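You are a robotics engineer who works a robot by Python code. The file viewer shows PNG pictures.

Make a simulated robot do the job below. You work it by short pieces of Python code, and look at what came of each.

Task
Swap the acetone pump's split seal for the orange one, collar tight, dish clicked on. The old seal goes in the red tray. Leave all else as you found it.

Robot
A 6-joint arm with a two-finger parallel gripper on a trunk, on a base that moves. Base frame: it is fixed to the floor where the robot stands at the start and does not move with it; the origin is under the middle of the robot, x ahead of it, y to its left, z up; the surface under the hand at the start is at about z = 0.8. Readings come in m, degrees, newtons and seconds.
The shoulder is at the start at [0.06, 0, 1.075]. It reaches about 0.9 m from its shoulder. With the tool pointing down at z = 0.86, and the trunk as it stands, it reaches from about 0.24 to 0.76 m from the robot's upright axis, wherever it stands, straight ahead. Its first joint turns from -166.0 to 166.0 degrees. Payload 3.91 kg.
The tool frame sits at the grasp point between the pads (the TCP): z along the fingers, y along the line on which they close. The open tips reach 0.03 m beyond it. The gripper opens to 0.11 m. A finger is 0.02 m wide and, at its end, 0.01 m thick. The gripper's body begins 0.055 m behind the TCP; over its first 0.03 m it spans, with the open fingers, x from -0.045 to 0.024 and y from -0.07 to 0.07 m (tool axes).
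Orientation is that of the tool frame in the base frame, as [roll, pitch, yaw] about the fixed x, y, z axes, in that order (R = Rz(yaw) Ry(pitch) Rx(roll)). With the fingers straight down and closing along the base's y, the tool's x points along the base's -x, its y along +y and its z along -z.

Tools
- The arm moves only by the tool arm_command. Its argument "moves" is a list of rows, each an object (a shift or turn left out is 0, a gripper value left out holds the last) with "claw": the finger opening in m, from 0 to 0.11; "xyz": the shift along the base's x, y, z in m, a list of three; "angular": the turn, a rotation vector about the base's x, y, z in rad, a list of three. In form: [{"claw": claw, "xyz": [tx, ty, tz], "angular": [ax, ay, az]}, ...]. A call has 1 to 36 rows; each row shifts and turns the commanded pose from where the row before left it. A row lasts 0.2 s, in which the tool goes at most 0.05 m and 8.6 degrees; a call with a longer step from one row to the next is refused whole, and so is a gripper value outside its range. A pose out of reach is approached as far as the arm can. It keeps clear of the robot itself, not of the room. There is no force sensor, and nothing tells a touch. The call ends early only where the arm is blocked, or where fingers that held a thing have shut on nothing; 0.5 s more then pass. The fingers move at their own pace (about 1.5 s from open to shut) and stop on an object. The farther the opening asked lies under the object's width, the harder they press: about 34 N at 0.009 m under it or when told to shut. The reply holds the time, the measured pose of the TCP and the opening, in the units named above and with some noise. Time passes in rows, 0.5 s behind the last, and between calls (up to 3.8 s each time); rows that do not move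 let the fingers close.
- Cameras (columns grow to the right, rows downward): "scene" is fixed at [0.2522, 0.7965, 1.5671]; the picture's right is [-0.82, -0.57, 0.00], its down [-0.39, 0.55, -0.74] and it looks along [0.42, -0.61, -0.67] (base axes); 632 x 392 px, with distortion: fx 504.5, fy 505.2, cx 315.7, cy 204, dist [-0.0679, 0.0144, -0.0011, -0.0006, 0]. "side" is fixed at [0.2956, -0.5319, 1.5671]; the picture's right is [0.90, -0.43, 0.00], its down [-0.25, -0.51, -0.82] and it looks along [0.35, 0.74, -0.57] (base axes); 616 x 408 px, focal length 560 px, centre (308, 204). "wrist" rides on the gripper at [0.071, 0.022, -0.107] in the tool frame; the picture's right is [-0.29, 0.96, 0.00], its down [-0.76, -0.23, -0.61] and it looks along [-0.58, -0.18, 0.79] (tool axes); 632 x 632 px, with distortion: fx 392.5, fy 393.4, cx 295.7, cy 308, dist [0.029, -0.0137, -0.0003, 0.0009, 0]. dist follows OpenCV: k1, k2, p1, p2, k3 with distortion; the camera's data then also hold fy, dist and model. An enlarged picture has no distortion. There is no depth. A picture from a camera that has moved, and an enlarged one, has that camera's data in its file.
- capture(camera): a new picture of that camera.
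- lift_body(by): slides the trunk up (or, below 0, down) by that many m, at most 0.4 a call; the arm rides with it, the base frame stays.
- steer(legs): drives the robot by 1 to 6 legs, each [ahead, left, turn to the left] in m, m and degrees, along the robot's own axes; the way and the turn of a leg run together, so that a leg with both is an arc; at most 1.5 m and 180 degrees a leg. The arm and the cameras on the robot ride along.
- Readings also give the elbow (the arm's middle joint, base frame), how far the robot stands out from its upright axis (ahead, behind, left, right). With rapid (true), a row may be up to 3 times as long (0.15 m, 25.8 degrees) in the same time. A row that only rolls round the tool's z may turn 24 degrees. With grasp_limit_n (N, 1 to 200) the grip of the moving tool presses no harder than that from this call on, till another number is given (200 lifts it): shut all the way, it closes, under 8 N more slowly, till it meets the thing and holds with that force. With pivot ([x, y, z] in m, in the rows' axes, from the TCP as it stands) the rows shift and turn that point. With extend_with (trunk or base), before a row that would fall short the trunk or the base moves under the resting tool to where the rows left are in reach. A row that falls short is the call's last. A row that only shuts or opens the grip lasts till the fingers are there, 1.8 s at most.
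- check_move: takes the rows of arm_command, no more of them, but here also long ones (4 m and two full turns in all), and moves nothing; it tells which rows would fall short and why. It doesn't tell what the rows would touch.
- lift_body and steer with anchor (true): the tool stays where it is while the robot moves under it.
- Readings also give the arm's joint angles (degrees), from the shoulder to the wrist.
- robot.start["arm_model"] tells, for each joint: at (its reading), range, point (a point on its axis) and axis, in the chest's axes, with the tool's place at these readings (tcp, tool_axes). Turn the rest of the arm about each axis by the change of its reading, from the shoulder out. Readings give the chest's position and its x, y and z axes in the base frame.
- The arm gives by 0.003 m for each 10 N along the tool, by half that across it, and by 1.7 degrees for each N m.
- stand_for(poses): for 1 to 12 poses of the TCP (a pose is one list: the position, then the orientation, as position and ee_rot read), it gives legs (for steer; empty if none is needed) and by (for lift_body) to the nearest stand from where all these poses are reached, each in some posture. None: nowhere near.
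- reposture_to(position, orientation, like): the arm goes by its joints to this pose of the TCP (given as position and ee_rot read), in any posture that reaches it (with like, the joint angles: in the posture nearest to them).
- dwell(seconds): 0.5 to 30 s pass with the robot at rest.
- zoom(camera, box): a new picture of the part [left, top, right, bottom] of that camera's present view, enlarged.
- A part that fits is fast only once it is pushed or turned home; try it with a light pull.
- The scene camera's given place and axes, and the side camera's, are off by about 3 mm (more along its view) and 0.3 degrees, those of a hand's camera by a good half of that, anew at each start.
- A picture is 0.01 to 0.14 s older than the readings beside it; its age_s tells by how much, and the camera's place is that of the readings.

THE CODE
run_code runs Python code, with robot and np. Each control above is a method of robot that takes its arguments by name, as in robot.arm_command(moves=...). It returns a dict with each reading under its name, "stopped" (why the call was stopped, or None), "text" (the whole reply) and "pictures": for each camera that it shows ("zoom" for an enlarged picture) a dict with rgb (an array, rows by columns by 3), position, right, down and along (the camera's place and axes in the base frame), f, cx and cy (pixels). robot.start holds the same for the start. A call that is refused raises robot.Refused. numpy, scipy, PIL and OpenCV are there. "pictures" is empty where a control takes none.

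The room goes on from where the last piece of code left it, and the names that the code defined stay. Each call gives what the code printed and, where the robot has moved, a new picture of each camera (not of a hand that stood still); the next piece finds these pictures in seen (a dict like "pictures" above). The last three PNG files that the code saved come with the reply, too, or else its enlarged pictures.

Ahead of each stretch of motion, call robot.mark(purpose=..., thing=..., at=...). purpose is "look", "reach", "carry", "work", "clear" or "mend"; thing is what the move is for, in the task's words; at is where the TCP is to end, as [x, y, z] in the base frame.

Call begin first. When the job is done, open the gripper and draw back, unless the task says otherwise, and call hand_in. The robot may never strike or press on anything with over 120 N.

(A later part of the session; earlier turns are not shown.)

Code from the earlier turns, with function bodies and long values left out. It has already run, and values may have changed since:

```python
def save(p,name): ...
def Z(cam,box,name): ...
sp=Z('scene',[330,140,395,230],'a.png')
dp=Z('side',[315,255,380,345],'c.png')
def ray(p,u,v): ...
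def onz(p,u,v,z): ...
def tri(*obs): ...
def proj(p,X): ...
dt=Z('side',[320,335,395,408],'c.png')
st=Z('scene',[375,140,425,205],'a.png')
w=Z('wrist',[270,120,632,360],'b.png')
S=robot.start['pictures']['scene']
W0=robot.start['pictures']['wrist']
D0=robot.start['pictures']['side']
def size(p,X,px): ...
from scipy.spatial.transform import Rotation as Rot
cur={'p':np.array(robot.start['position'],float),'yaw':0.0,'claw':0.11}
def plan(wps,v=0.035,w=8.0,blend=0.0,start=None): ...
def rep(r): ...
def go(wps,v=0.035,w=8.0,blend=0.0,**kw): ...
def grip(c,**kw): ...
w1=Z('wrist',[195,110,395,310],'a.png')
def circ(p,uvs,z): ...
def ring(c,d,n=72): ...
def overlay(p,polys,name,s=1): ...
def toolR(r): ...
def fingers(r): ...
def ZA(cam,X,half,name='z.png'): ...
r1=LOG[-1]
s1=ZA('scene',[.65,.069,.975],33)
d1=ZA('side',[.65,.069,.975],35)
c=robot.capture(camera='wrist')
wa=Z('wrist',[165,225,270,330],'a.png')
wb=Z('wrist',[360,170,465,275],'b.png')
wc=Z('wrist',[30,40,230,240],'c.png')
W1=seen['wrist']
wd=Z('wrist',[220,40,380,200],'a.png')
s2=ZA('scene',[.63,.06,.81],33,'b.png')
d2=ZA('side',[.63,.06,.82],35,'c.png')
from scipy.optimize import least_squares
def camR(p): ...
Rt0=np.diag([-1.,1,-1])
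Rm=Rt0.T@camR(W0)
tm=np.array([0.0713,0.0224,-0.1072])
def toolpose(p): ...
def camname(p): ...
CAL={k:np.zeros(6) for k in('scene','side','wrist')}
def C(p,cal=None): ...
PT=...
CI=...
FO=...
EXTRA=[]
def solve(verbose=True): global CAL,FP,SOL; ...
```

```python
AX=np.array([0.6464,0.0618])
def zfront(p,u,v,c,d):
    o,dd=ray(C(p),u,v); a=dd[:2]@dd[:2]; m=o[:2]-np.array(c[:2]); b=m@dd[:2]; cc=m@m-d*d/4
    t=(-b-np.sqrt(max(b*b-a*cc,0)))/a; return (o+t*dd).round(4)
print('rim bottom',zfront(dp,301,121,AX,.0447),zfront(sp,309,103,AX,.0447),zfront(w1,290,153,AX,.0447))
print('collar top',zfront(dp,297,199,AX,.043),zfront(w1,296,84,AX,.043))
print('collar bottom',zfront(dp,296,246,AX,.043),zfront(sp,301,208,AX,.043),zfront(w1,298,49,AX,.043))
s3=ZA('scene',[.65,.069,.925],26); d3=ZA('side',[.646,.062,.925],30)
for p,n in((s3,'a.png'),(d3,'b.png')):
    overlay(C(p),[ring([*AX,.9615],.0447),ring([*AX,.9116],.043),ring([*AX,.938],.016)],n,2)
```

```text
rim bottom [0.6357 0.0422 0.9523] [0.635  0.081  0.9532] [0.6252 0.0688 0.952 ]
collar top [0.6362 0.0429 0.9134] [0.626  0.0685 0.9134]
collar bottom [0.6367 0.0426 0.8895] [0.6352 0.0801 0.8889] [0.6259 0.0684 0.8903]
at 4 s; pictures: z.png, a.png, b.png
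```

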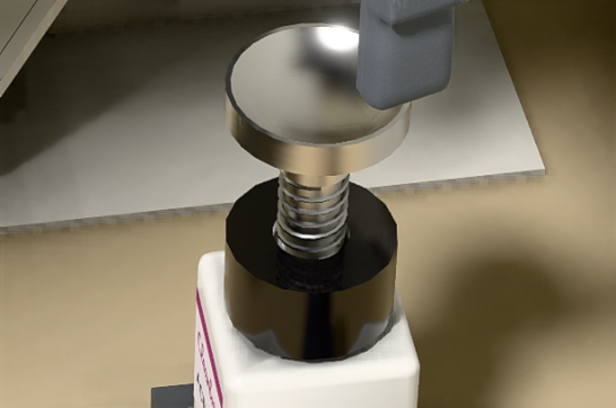

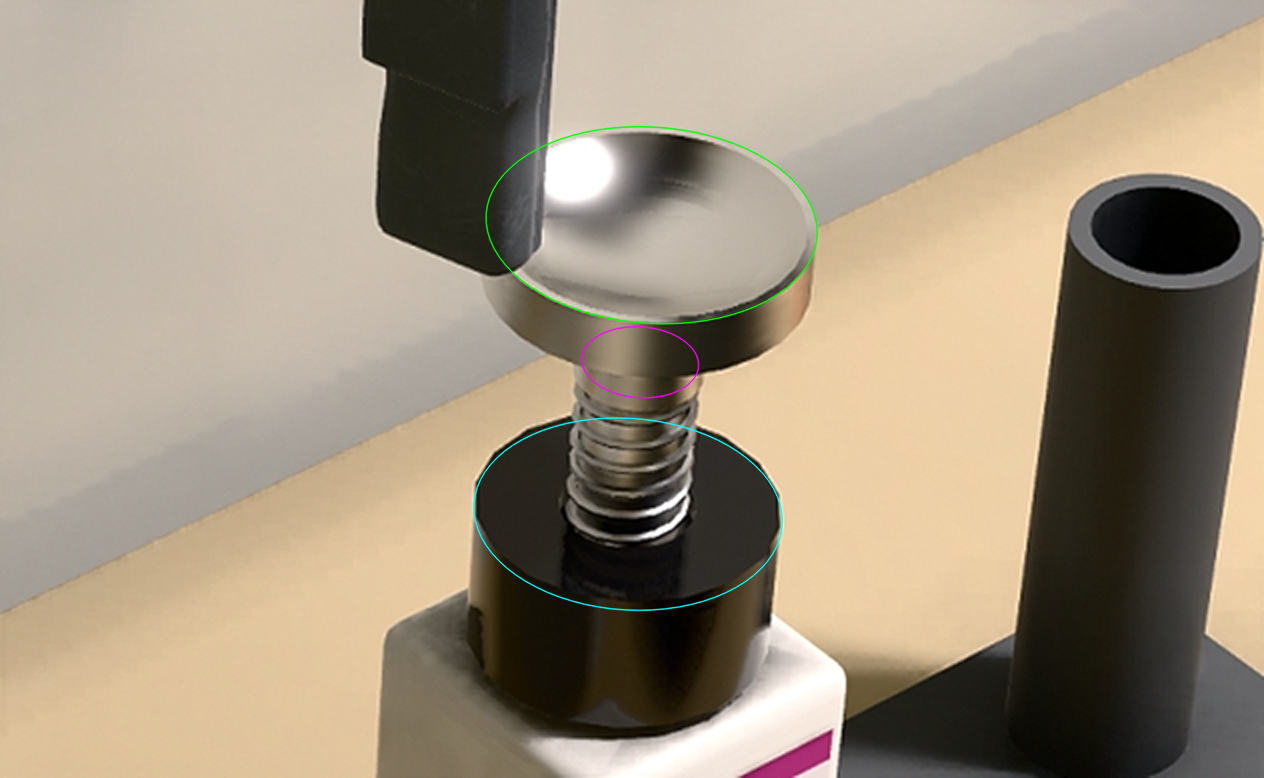

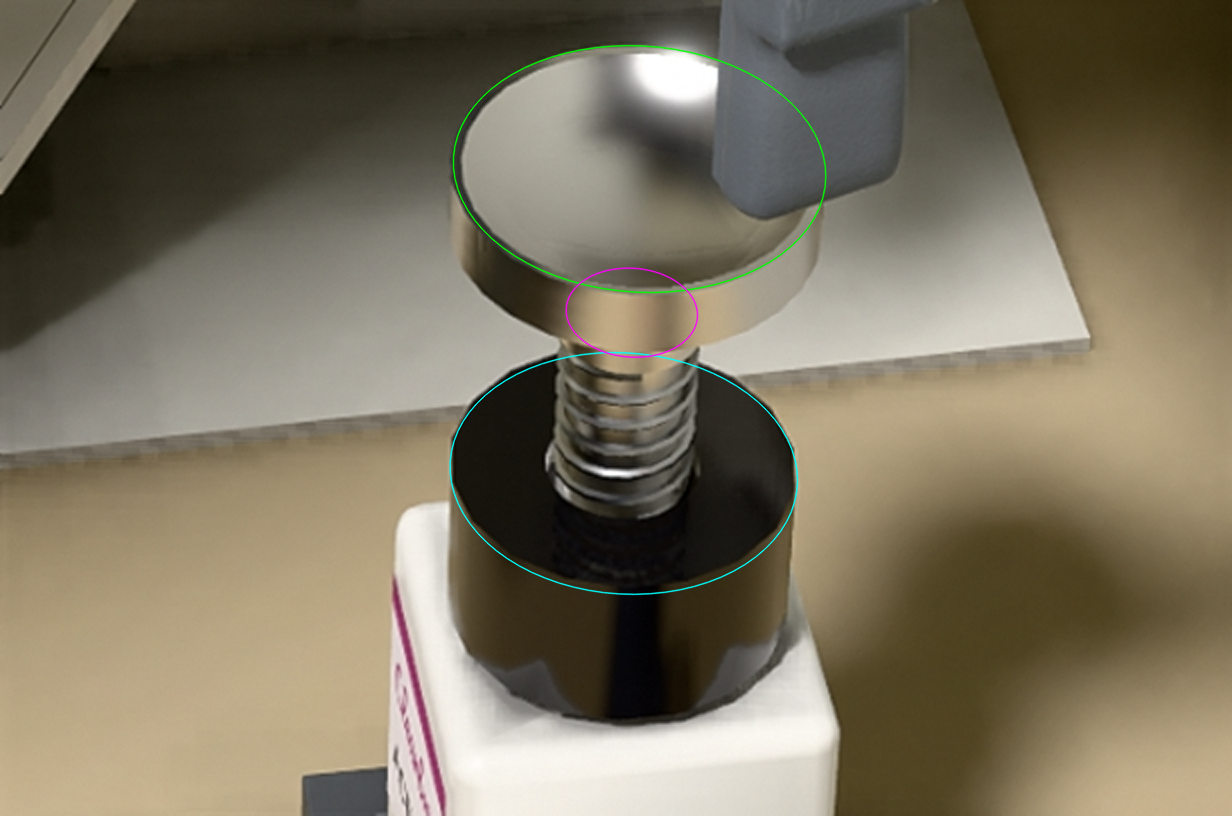

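```python
def tp():
    p=robot.capture(camera='wrist')['pictures']['wrist']; o,R=toolpose(p)
    print('  cam-derived tcp',o,'rot',Rot.from_matrix(R@Rt0.T@Rot.from_euler('z',-cur['yaw'],degrees=True).as_matrix()).as_rotvec(degrees=True).round(2)); return p
r=go([([0.6470,0.0625,0.977],0,None)],v=0.02)
W2=tp()
w2=Z('wrist',[170,130,430,390],'z.png')
def fing(p,width):
    o,R=toolpose(p); out=[]
    for s in(1,-1):
        h=s*(width/2+FP[0]); out.append(o+np.array([[-FP[1],h,-.02],[-FP[1],h,FP[2]],[FP[1],h,FP[2]],[FP[1],h,-.02]])@R.T)
    return out
overlay(C(w2),[ring([*AX,.9615],.0447)]+fing(w2,r['grip_width']),'a.png',1.5)
s4=ZA('scene',[.65,.069,.95],30); d4=ZA('side',[.646,.062,.95],34)
overlay(C(s4),[ring([*AX,.9615],.0447)]+fing(w2,r['grip_width']),'b.png',1.5)
overlay(C(d4),[ring([*AX,.9615],.0447)]+fing(w2,r['grip_width']),'c.png',1.5)
```

```text
t 5.4 pos [0.646, 0.0622, 0.978] rot [-179.8, -0.2, 179.9] grip 0.0689 stopped None | cmd [0.647  0.0625 0.977 ] 0.0 J [-6.1, 54.0, 0.0, 53.5, -0.2, 72.5, 6.3]
  cam-derived tcp [0.6465 0.0622 0.9784] rot [-0.17  0.06 -0.12]
at 5 s; pictures: scene, wrist, side, z.png, b.png, c.png
```

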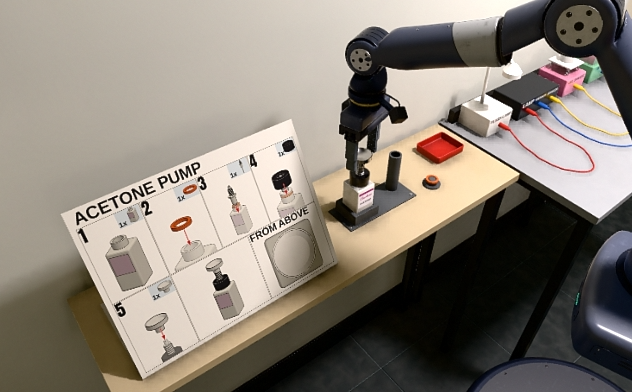

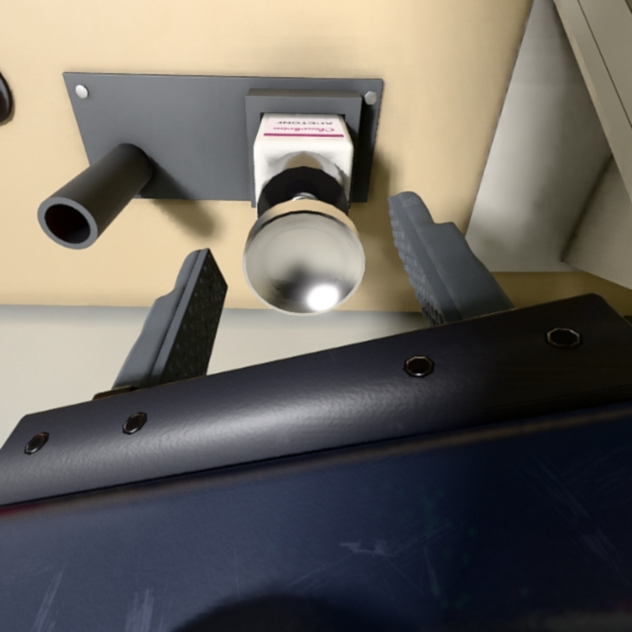

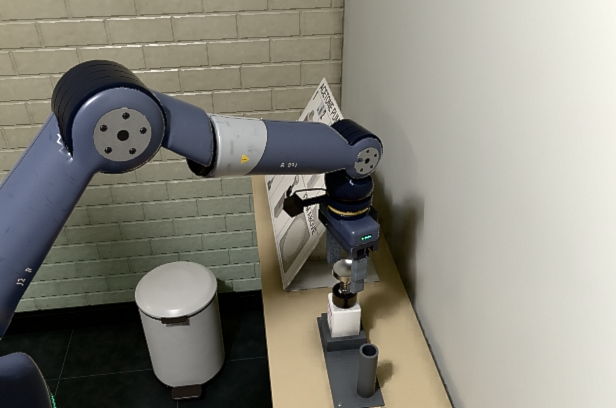

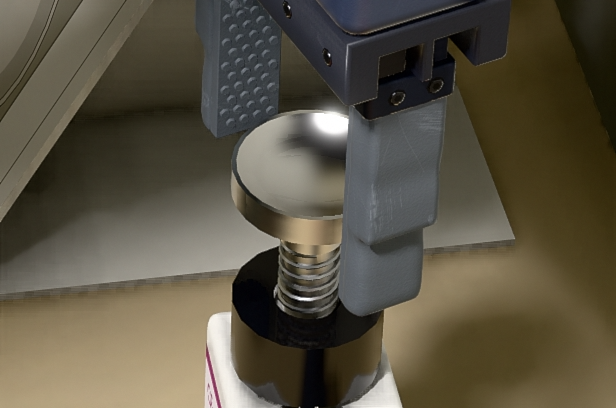

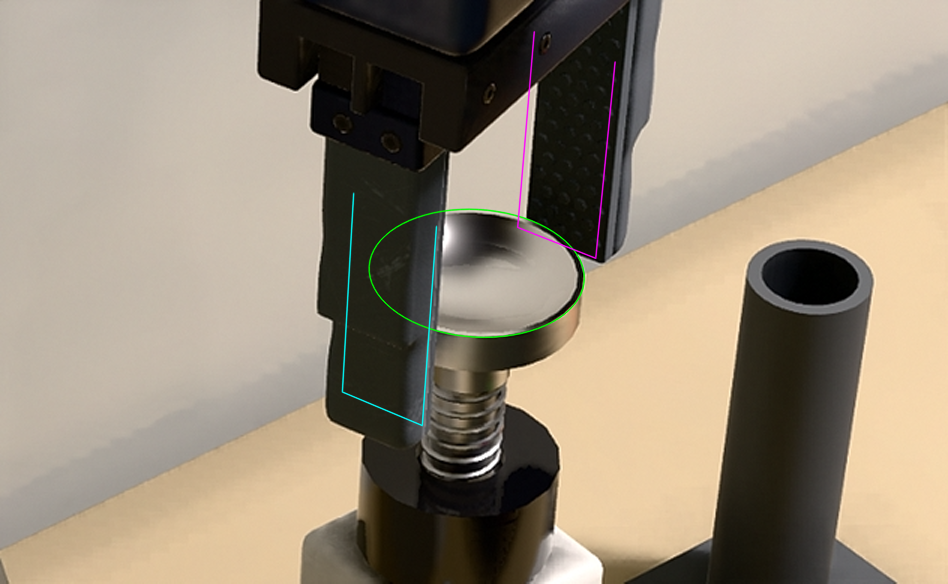

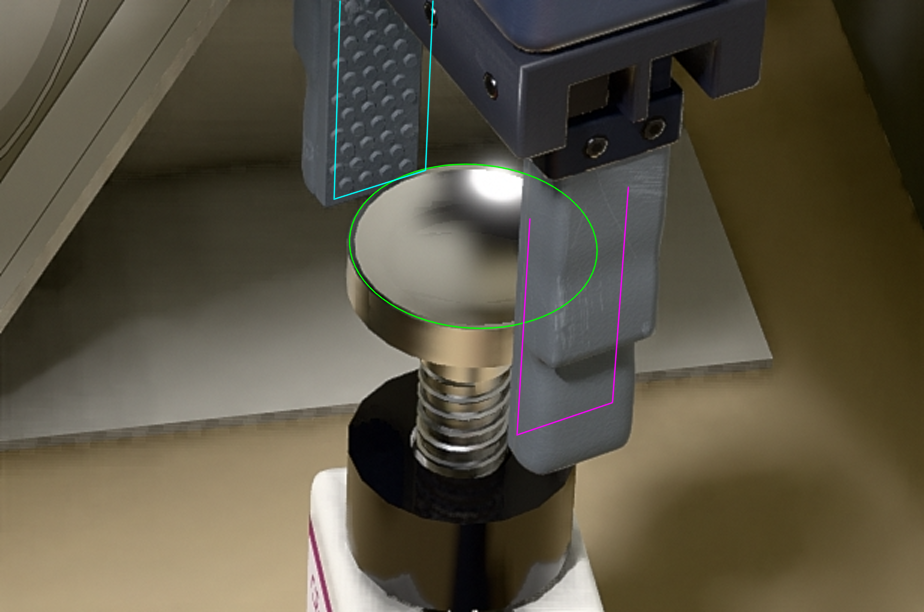

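```python
from scipy.ndimage import map_coordinates,gaussian_filter
def atpose(p,pos=None,yaw=None):
    pos=cur['p'] if pos is None else np.array(pos,float); yaw=cur['yaw'] if yaw is None else yaw
    R=Rot.from_euler('z',yaw,degrees=True).as_matrix()@Rt0
    q=dict(p); q['position']=pos+R@tm; q['right'],q['down'],q['along']=(R@Rm).T
    return C(q)
def edges(q,c,d,arcs=((0,360),),rng=10,step=5):
    im=gaussian_filter(np.asarray(q['rgb'],float),(0.8,0.8,0)); out=[]
    for a0,a1 in arcs:
        for a in np.radians(np.arange(a0,a1,step)):
            f=lambda a:proj(q,np.array(c)+np.array([np.cos(a),np.sin(a),0])*d/2)[0]
            u=f(a); t=f(a+.01)-f(a-.01); n=np.array([t[1],-t[0]]);n/=np.linalg.norm(n)
            s=np.arange(-rng,rng+.01,.25); P=u+s[:,None]*n
            if P.min()<1 or P[:,0].max()>im.shape[1]-2 or P[:,1].max()>im.shape[0]-2: continue
            v=np.stack([map_coordinates(im[...,k],[P[:,1],P[:,0]],order=1) for k in range(3)],1)
            g=np.linalg.norm(v[4:]-v[:-4],axis=1); i=g.argmax()
            out.append(P[i+2])
    return np.array(out)
def fitc(q,uvs,c,d,free='z'):
    rs=[ray(q,u,v) for u,v in uvs]; O=np.array([r[0] for r in rs]);D=np.array([r[1] for r in rs])
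    def un(x): return (x[:2],x[2],d) if free=='z' else (x[:2],c[2],x[2]) if free=='d' else (x[:2],c[2],d)
    def f(x):
        xy,z,dd=un(x); P=O+D*((z-O[:,2])/D[:,2])[:,None]
        return (np.linalg.norm(P[:,:2]-xy,axis=1)-dd/2)*1000
    s=least_squares(f,[c[0],c[1],c[2] if free=='z' else d],x_scale=.001,loss='cauchy',f_scale=.2)
    xy,z,dd=un(s.x); return np.r_[xy,z],round(float(dd),4),round(float(np.median(np.abs(f(s.x)))),2)
q=atpose(w2)
overlay(q,[ring([*cur['p'][:2],.9605],.0447)],'a.png',1.5)
save(w2,'b.png')
```

```text
at 5 s; pictures: a.png, b.png
```

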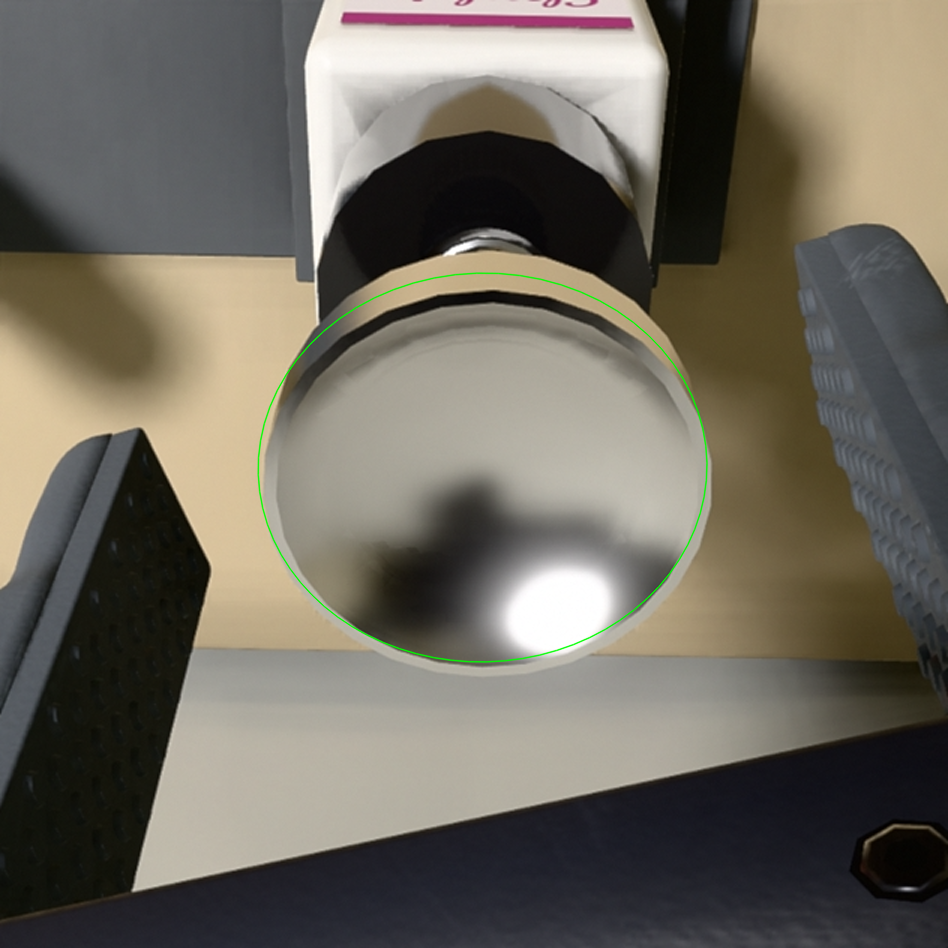

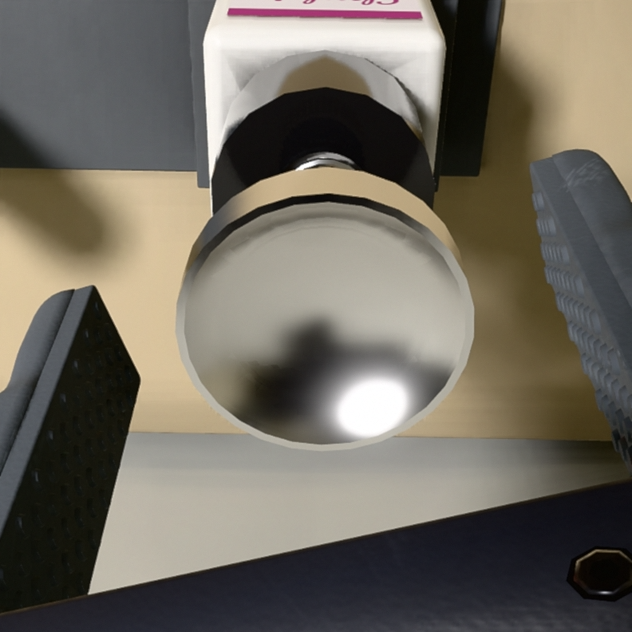

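```python
pts=[(330,194),(176,318),(474,320),(325,450),(220,414),(430,412),(234,224),(418,221)]
print(fitc(q,pts,[.648,.0625,.961],.0447,'z'),fitc(q,pts,[.648,.0625,.961],.0447,'d'))
go([([0.6485,0.0625,0.977],0,0.055)])
grip(0.0)
tp()
robot.mark(purpose='work',thing='dish',at=[0.6485,0.0625,1.007])
r=go([([0.6485,0.0625,0.990],0,None,0.004),([0.6485,0.0625,1.007],0,None,0.008)])
tp()
w3=Z('wrist',[170,130,430,390],'a.png')
s5=ZA('scene',[.65,.069,.93],45,'b.png'); d5=ZA('side',[.646,.062,.93],45,'c.png')
```

```text
(array([0.6487, 0.0626, 0.9609]), 0.0447, 0.03) (array([0.6487, 0.0626, 0.961 ]), 0.0447, 0.03)
t 6.4 pos [0.6483, 0.0622, 0.9784] rot [179.9, 0.2, 179.7] grip 0.055 stopped None | cmd [0.6485 0.0625 0.977 ] 0.0 J [-6.0, 54.2, 0.0, 53.2, 0.0, 72.4, 6.2]
t 7.5 pos [0.648, 0.0624, 0.9785] rot [180.0, 0.0, 179.9] grip 0.0434 stopped None | cmd [0.6485 0.0625 0.977 ] 0.0 J [-6.0, 54.2, 0.0, 53.1, 0.0, 72.6, 6.2]
  cam-derived tcp [0.6477 0.0608 0.9778] rot [-0.02 -0.   -0.28]
t 9.4 pos [0.6481, 0.0616, 1.0072] rot [-179.8, -0.1, 179.7] grip 0.0 stopped stopped in row 7: the held thing left the tool; the commanded pose is now the measured one | cmd [0.6485 0.0625 1.007 ] 0.0 J [-6.0, 52.5, 0.0, 51.0, -0.1, 76.6, 6.3]
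clock: 9.4
position: [0.6481, 0.0616, 1.0072]
ee_rot: [-179.8, -0.1, 179.7]
grip_width: 0.0
joint angles: [-6.0, 52.5, 0.0, 51.0, -0.1, 76.6, 6.3]
elbow: [0.3288, 0.0292, 1.319]
joints allow a turn about the tool's z of: [160.0, -170.0]
trunk travel left (down, up): [-0.515, 0.075]
robot x, y, heading: [-0.0003, -0.0008, -0.1]
stands out: [0.693, 0.296, 0.296, 0.296]
chest position: [0.0028, 0.0014, 1.0758]
chest axes: [[1.0, 0.0, -0.0012], [0.0, 1.0, -0.0006], [0.0012, 0.0006, 1.0]]
stopped in row 7: the held thing left the tool; the commanded pose is now the measured one
Traceback (most recent call last):
  File "code15", line 8, in <module>
    r=go([([0.6485,0.0625,0.990],0,None,0.004),([0.6485,0.0625,1.007],0,None,0.008)])
  File "code7", line 41, in go
    if r['stopped']: print(r['text']); raise RuntimeError('stopped')
                                       ^^^^^^^^^^^^^^^^^^^^^^^^^^^^^
RuntimeError: stopped
at 9 s; pictures: scene, wrist, side
```

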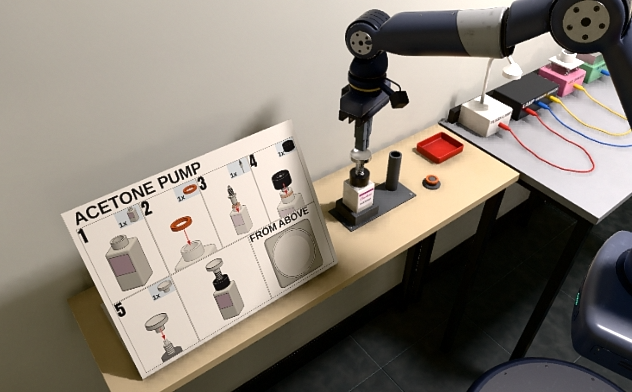

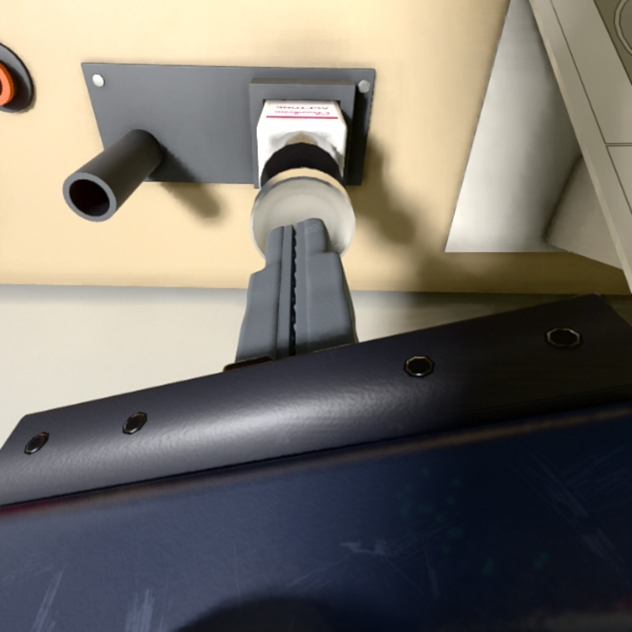

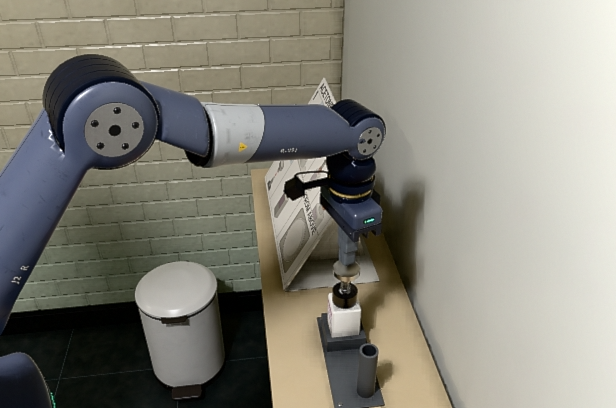

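```python
s5=ZA('scene',[.65,.069,.925],26); d5=ZA('side',[.646,.062,.925],30)
w3=Z('wrist',[220,70,400,250],'a.png')
for p,n in((s5,'b.png'),(d5,'c.png')):
    overlay(C(p),[ring([*AX,.9615],.0447),ring([*AX,.913],.043)],n,2)
```

```text
at 9 s; pictures: a.png, b.png, c.png
```

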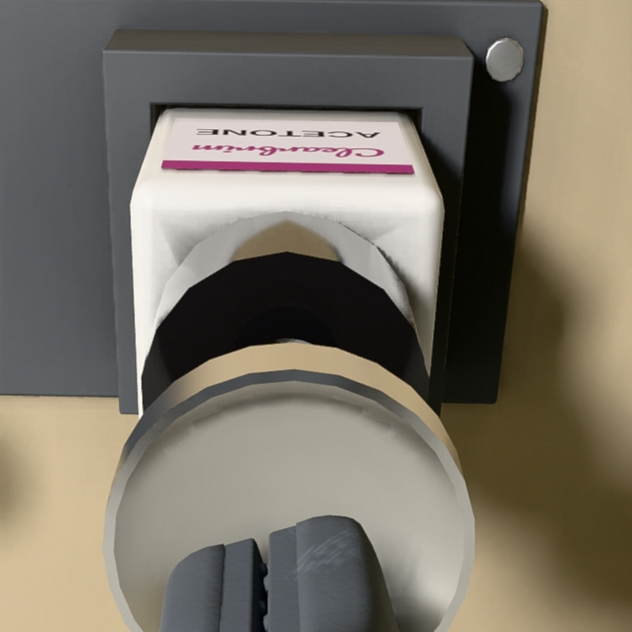

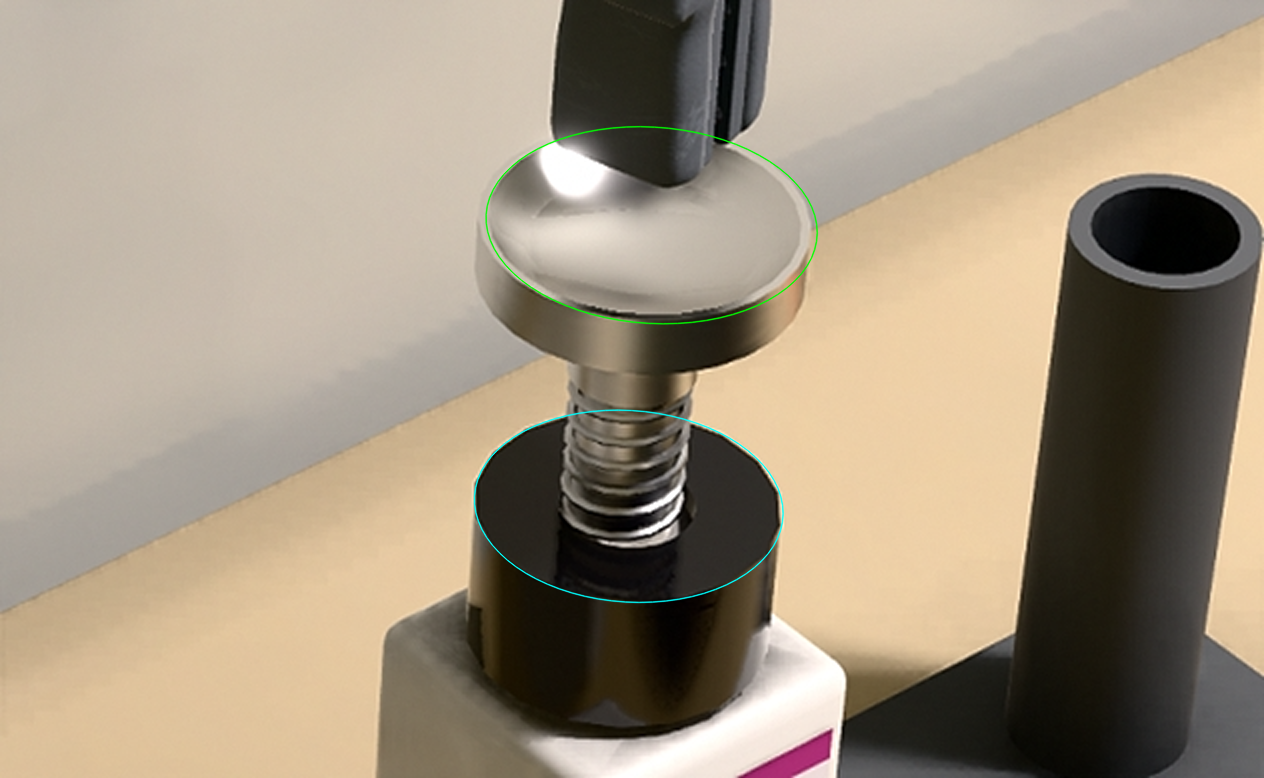

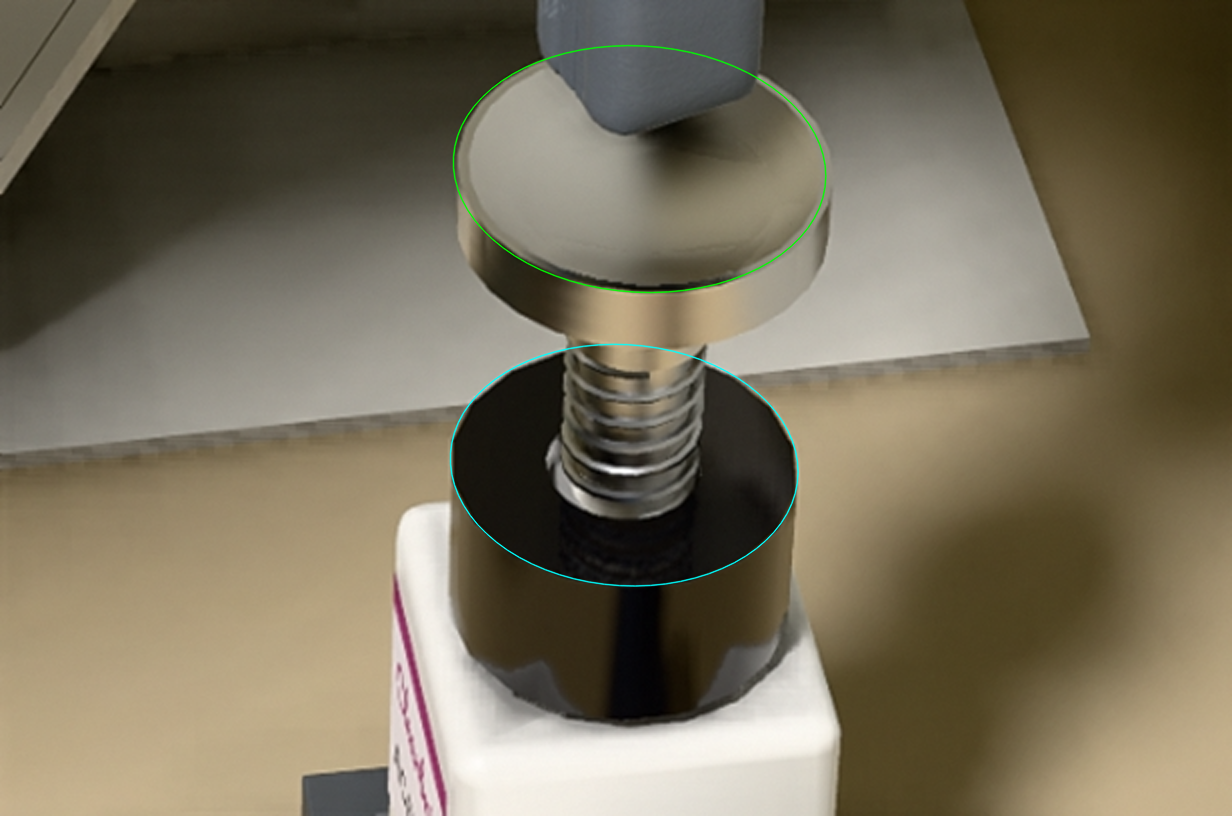

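```python
cur['p']=np.array([0.6481,0.0620,1.0078]); cur['claw']=0.0
robot.mark(purpose='mend',thing='dish',at=[0.6492,0.0625,0.968])
grip(0.06)
r=go([([0.6492,0.0625,0.968],0,None)],v=0.02)
tp()
w4=Z('wrist',[170,130,430,390],'z.png')
q=atpose(w4)
overlay(q,[ring([*cur['p'][:2],.961],.0447)],'a.png',1.5)
```

```text
t 10.5 pos [0.6484, 0.0621, 1.0077] rot [-179.8, -0.4, 179.7] grip 0.0601 stopped None | cmd [0.6481 0.062  1.0078] 0.0 J [-6.1, 52.6, 0.0, 50.7, -0.2, 76.9, 6.3]
t 11.5 pos [0.6488, 0.0624, 0.9674] rot [-179.7, -0.4, 179.7] grip 0.0601 stopped None | cmd [0.6492 0.0625 0.968 ] 0.0 J [-6.1, 55.3, 0.0, 52.9, -0.2, 72.0, 6.4]
  cam-derived tcp [0.649  0.0622 0.9675] rot [-0.27  0.33 -0.18]
at 11 s; pictures: scene, wrist, side, z.png, a.png
```

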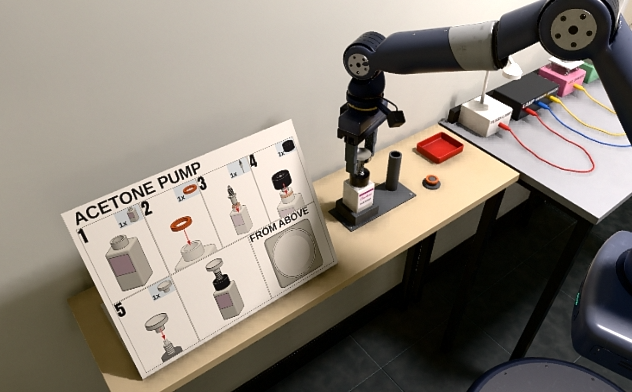

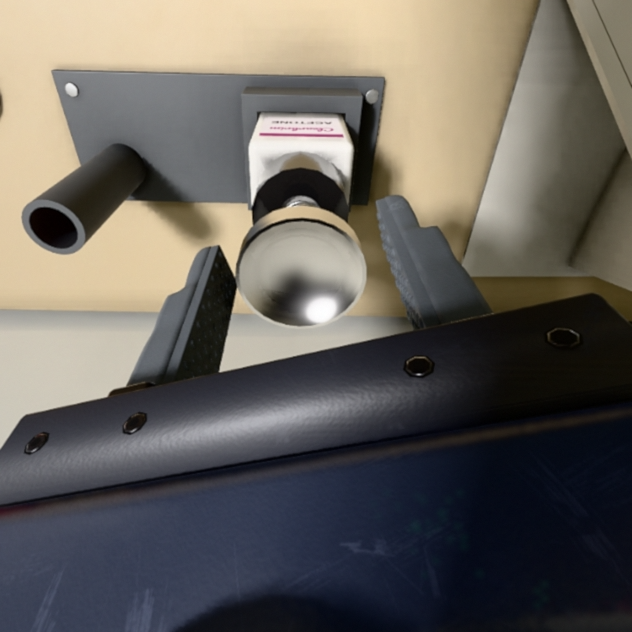

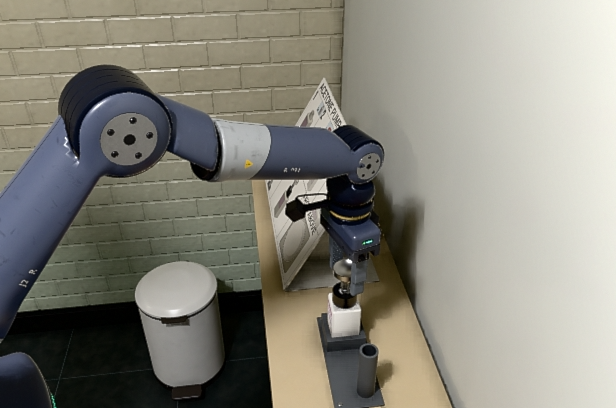

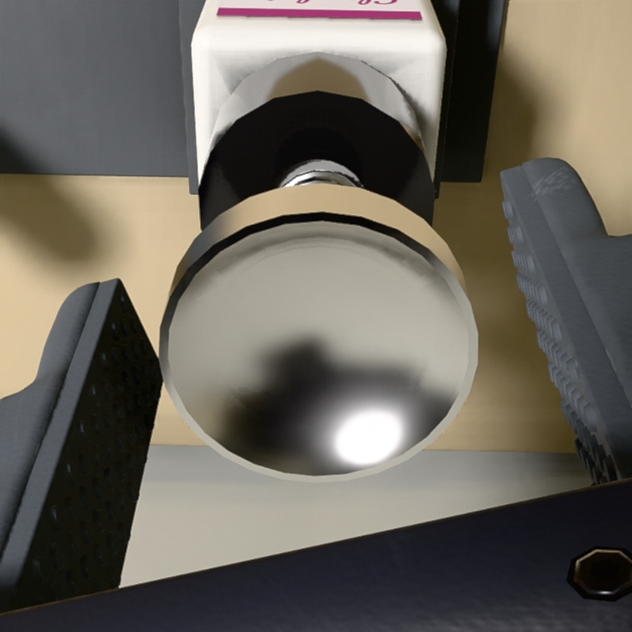

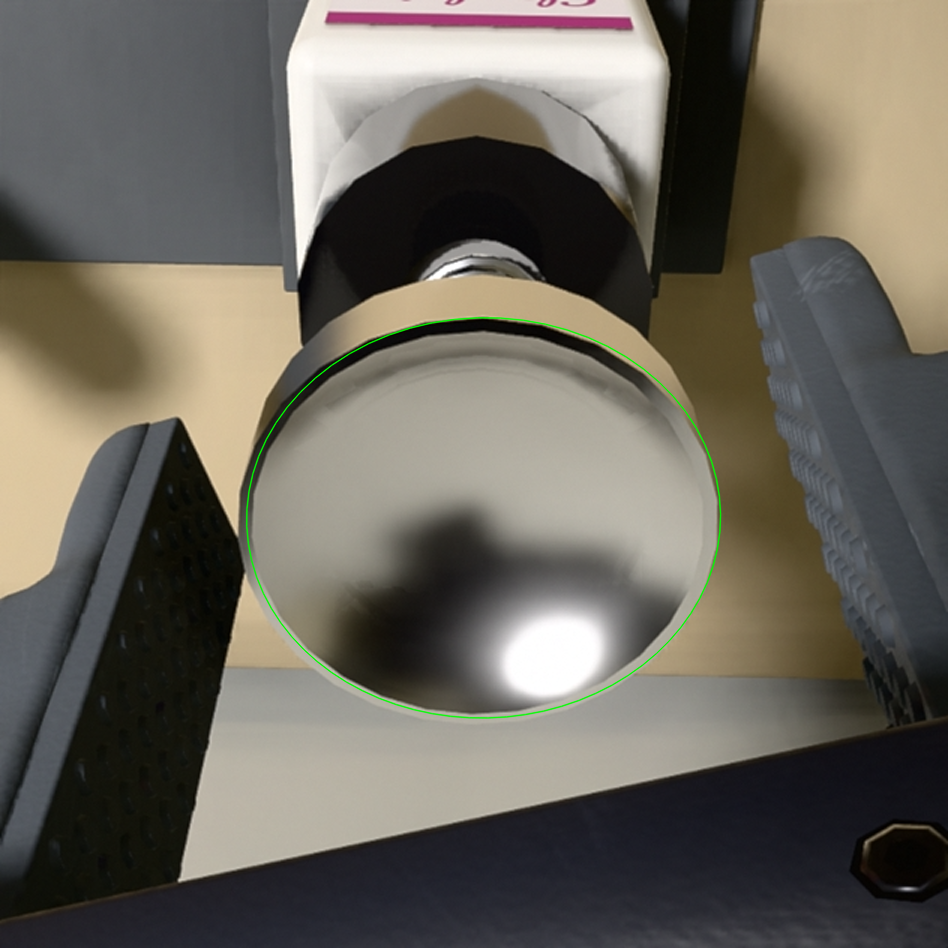

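```python
r=robot.arm_command(moves=[{'xyz':[0,-0.0004,0],'angular':list(np.radians([0.2,-0.3,0.2])),'claw':0.05},{'claw':0.0}],grasp_limit_n=200)
cur['p'][1]-=0.0004; cur['claw']=0; rep(r)
def dishfit(z0,name='z.png'):
    p=Z('wrist',[170,130,430,390],name); q=atpose(p); c=[*cur['p'][:2],z0]
    return p,q
w5,q5=dishfit(.961,'a.png')
robot.mark(purpose='work',thing='dish',at=[0.6492,0.0621,0.977])
r=go([([0.6492,0.0621,0.977],0,None,0.0015)])
tp()
w6,q6=dishfit(.961,'b.png')
d6=ZA('side',[.646,.062,.925],30,'c.png')
```

```text
t 12.5 pos [0.6498, 0.0624, 0.9686] rot [-180.0, 0.0, 179.8] grip 0.0431 stopped None | cmd [0.6492 0.0621 0.968 ] 0.0 J [-6.0, 55.2, 0.0, 53.0, 0.0, 71.7, 6.2]
t 14.2 pos [0.65, 0.0625, 0.976] rot [-180.0, 0.0, 179.8] grip 0.0431 stopped None | cmd [0.6492 0.0621 0.977 ] 0.0 J [-6.0, 54.6, 0.0, 52.7, 0.0, 72.7, 6.2]
  cam-derived tcp [0.6496 0.0617 0.9765] rot [-0.02  0.02 -0.13]
at 14 s; pictures: scene, wrist, side, a.png, b.png, c.png
```

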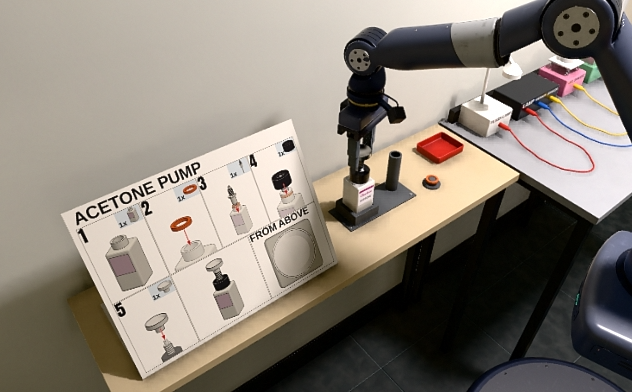

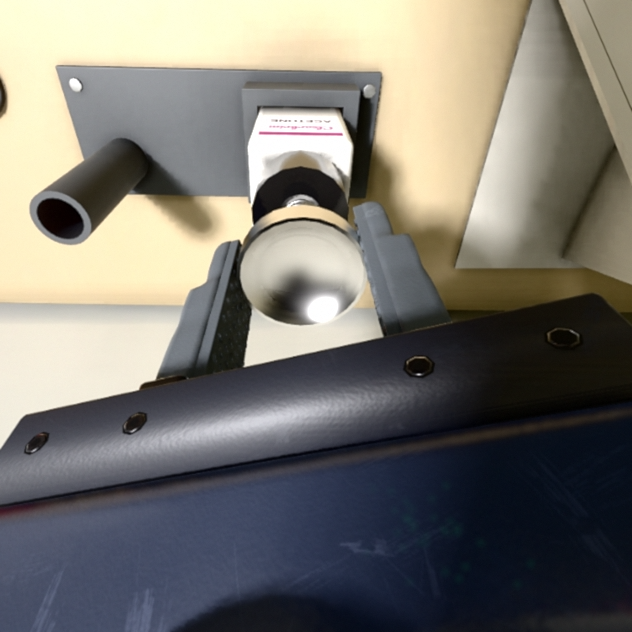

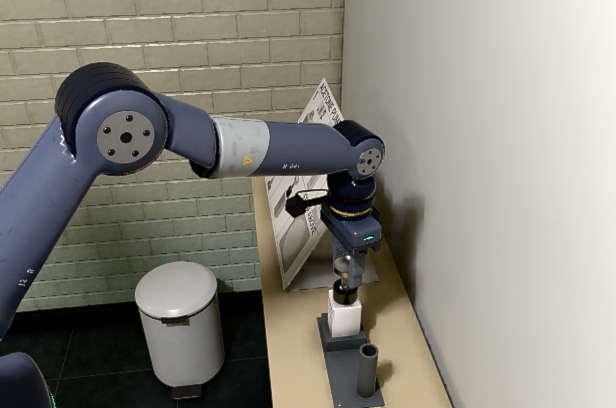

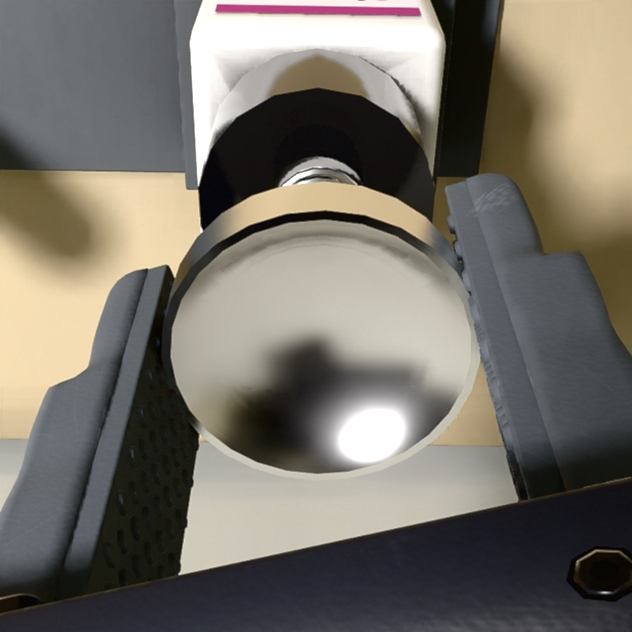

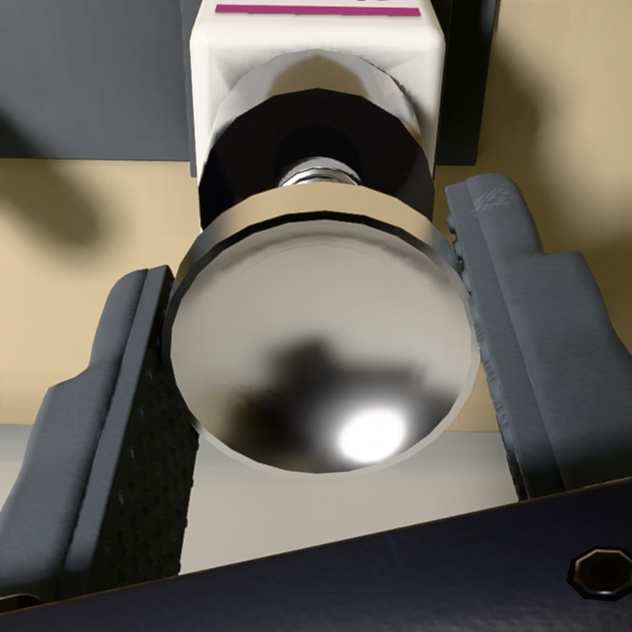

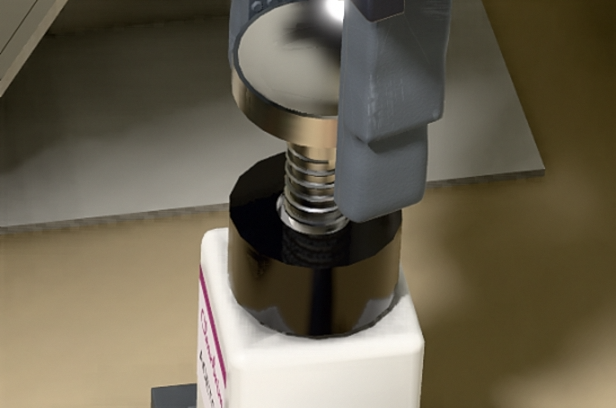

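```python
nb=np.array([0.952,-0.306]);tb=np.array([0.306,0.952])
def bc(X): X=np.array(X); return np.round([(X[:2]-AX)@nb,(X[:2]-AX)@tb,X[2]],4)
for uv in[(5,279),(300,284),(590,289)]: print('back edge',bc(onz(C(W1),*uv,.798)))
print(bc(onz(C(D0),450,400,.798)),bc(onz(C(D0),380,225,.798)))
print('poster',bc(tri((C(S),291,120),(C(D0),368,172))[0]),bc(onz(C(S),340,266,.8)),bc(onz(C(D0),284,289,.8)))
o=np.array([.6485,.0617,.9765])
def box(x,y,z):
    return np.array([[x[i],y[j],z[k]] for i,j,k in [(0,0,0),(1,0,0),(1,1,0),(0,1,0),(0,0,0),(0,0,1),(1,0,1),(1,0,0),(1,0,1),(1,1,1),(1,1,0),(1,1,1),(0,1,1),(0,1,0),(0,1,1),(0,0,1)]])
HB=[box((-.024,.024),(-.07,.07),(-.055,-.11)),box((-.05,-.02),(-.025,.025),(-.075,-.125)),box((.06,.105),(.002,.048),(-.095,-.14)),box((-.045,.045),(-.05,.05),(-.16,-.25))]
h1=ZA('scene',[.63,.06,1.09],75);h2=ZA('side',[.63,.06,1.09],90)
for p,n in((h1,'a.png'),(h2,'b.png')): overlay(C(p),[o+b@Rt0.T for b in HB],n,2)
```

```text
back edge [ 0.1446 -0.281   0.798 ]
back edge [0.1449 0.0094 0.798 ]
back edge [0.1462 0.2952 0.798 ]
[ 0.1462 -0.1525  0.798 ] [0.1463 0.318  0.798 ]
poster [0.0591 0.1293 1.0611] [-0.0999  0.1298  0.8   ] [-0.092   0.1355  0.8   ]
at 14 s; pictures: z.png, a.png, b.png
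```

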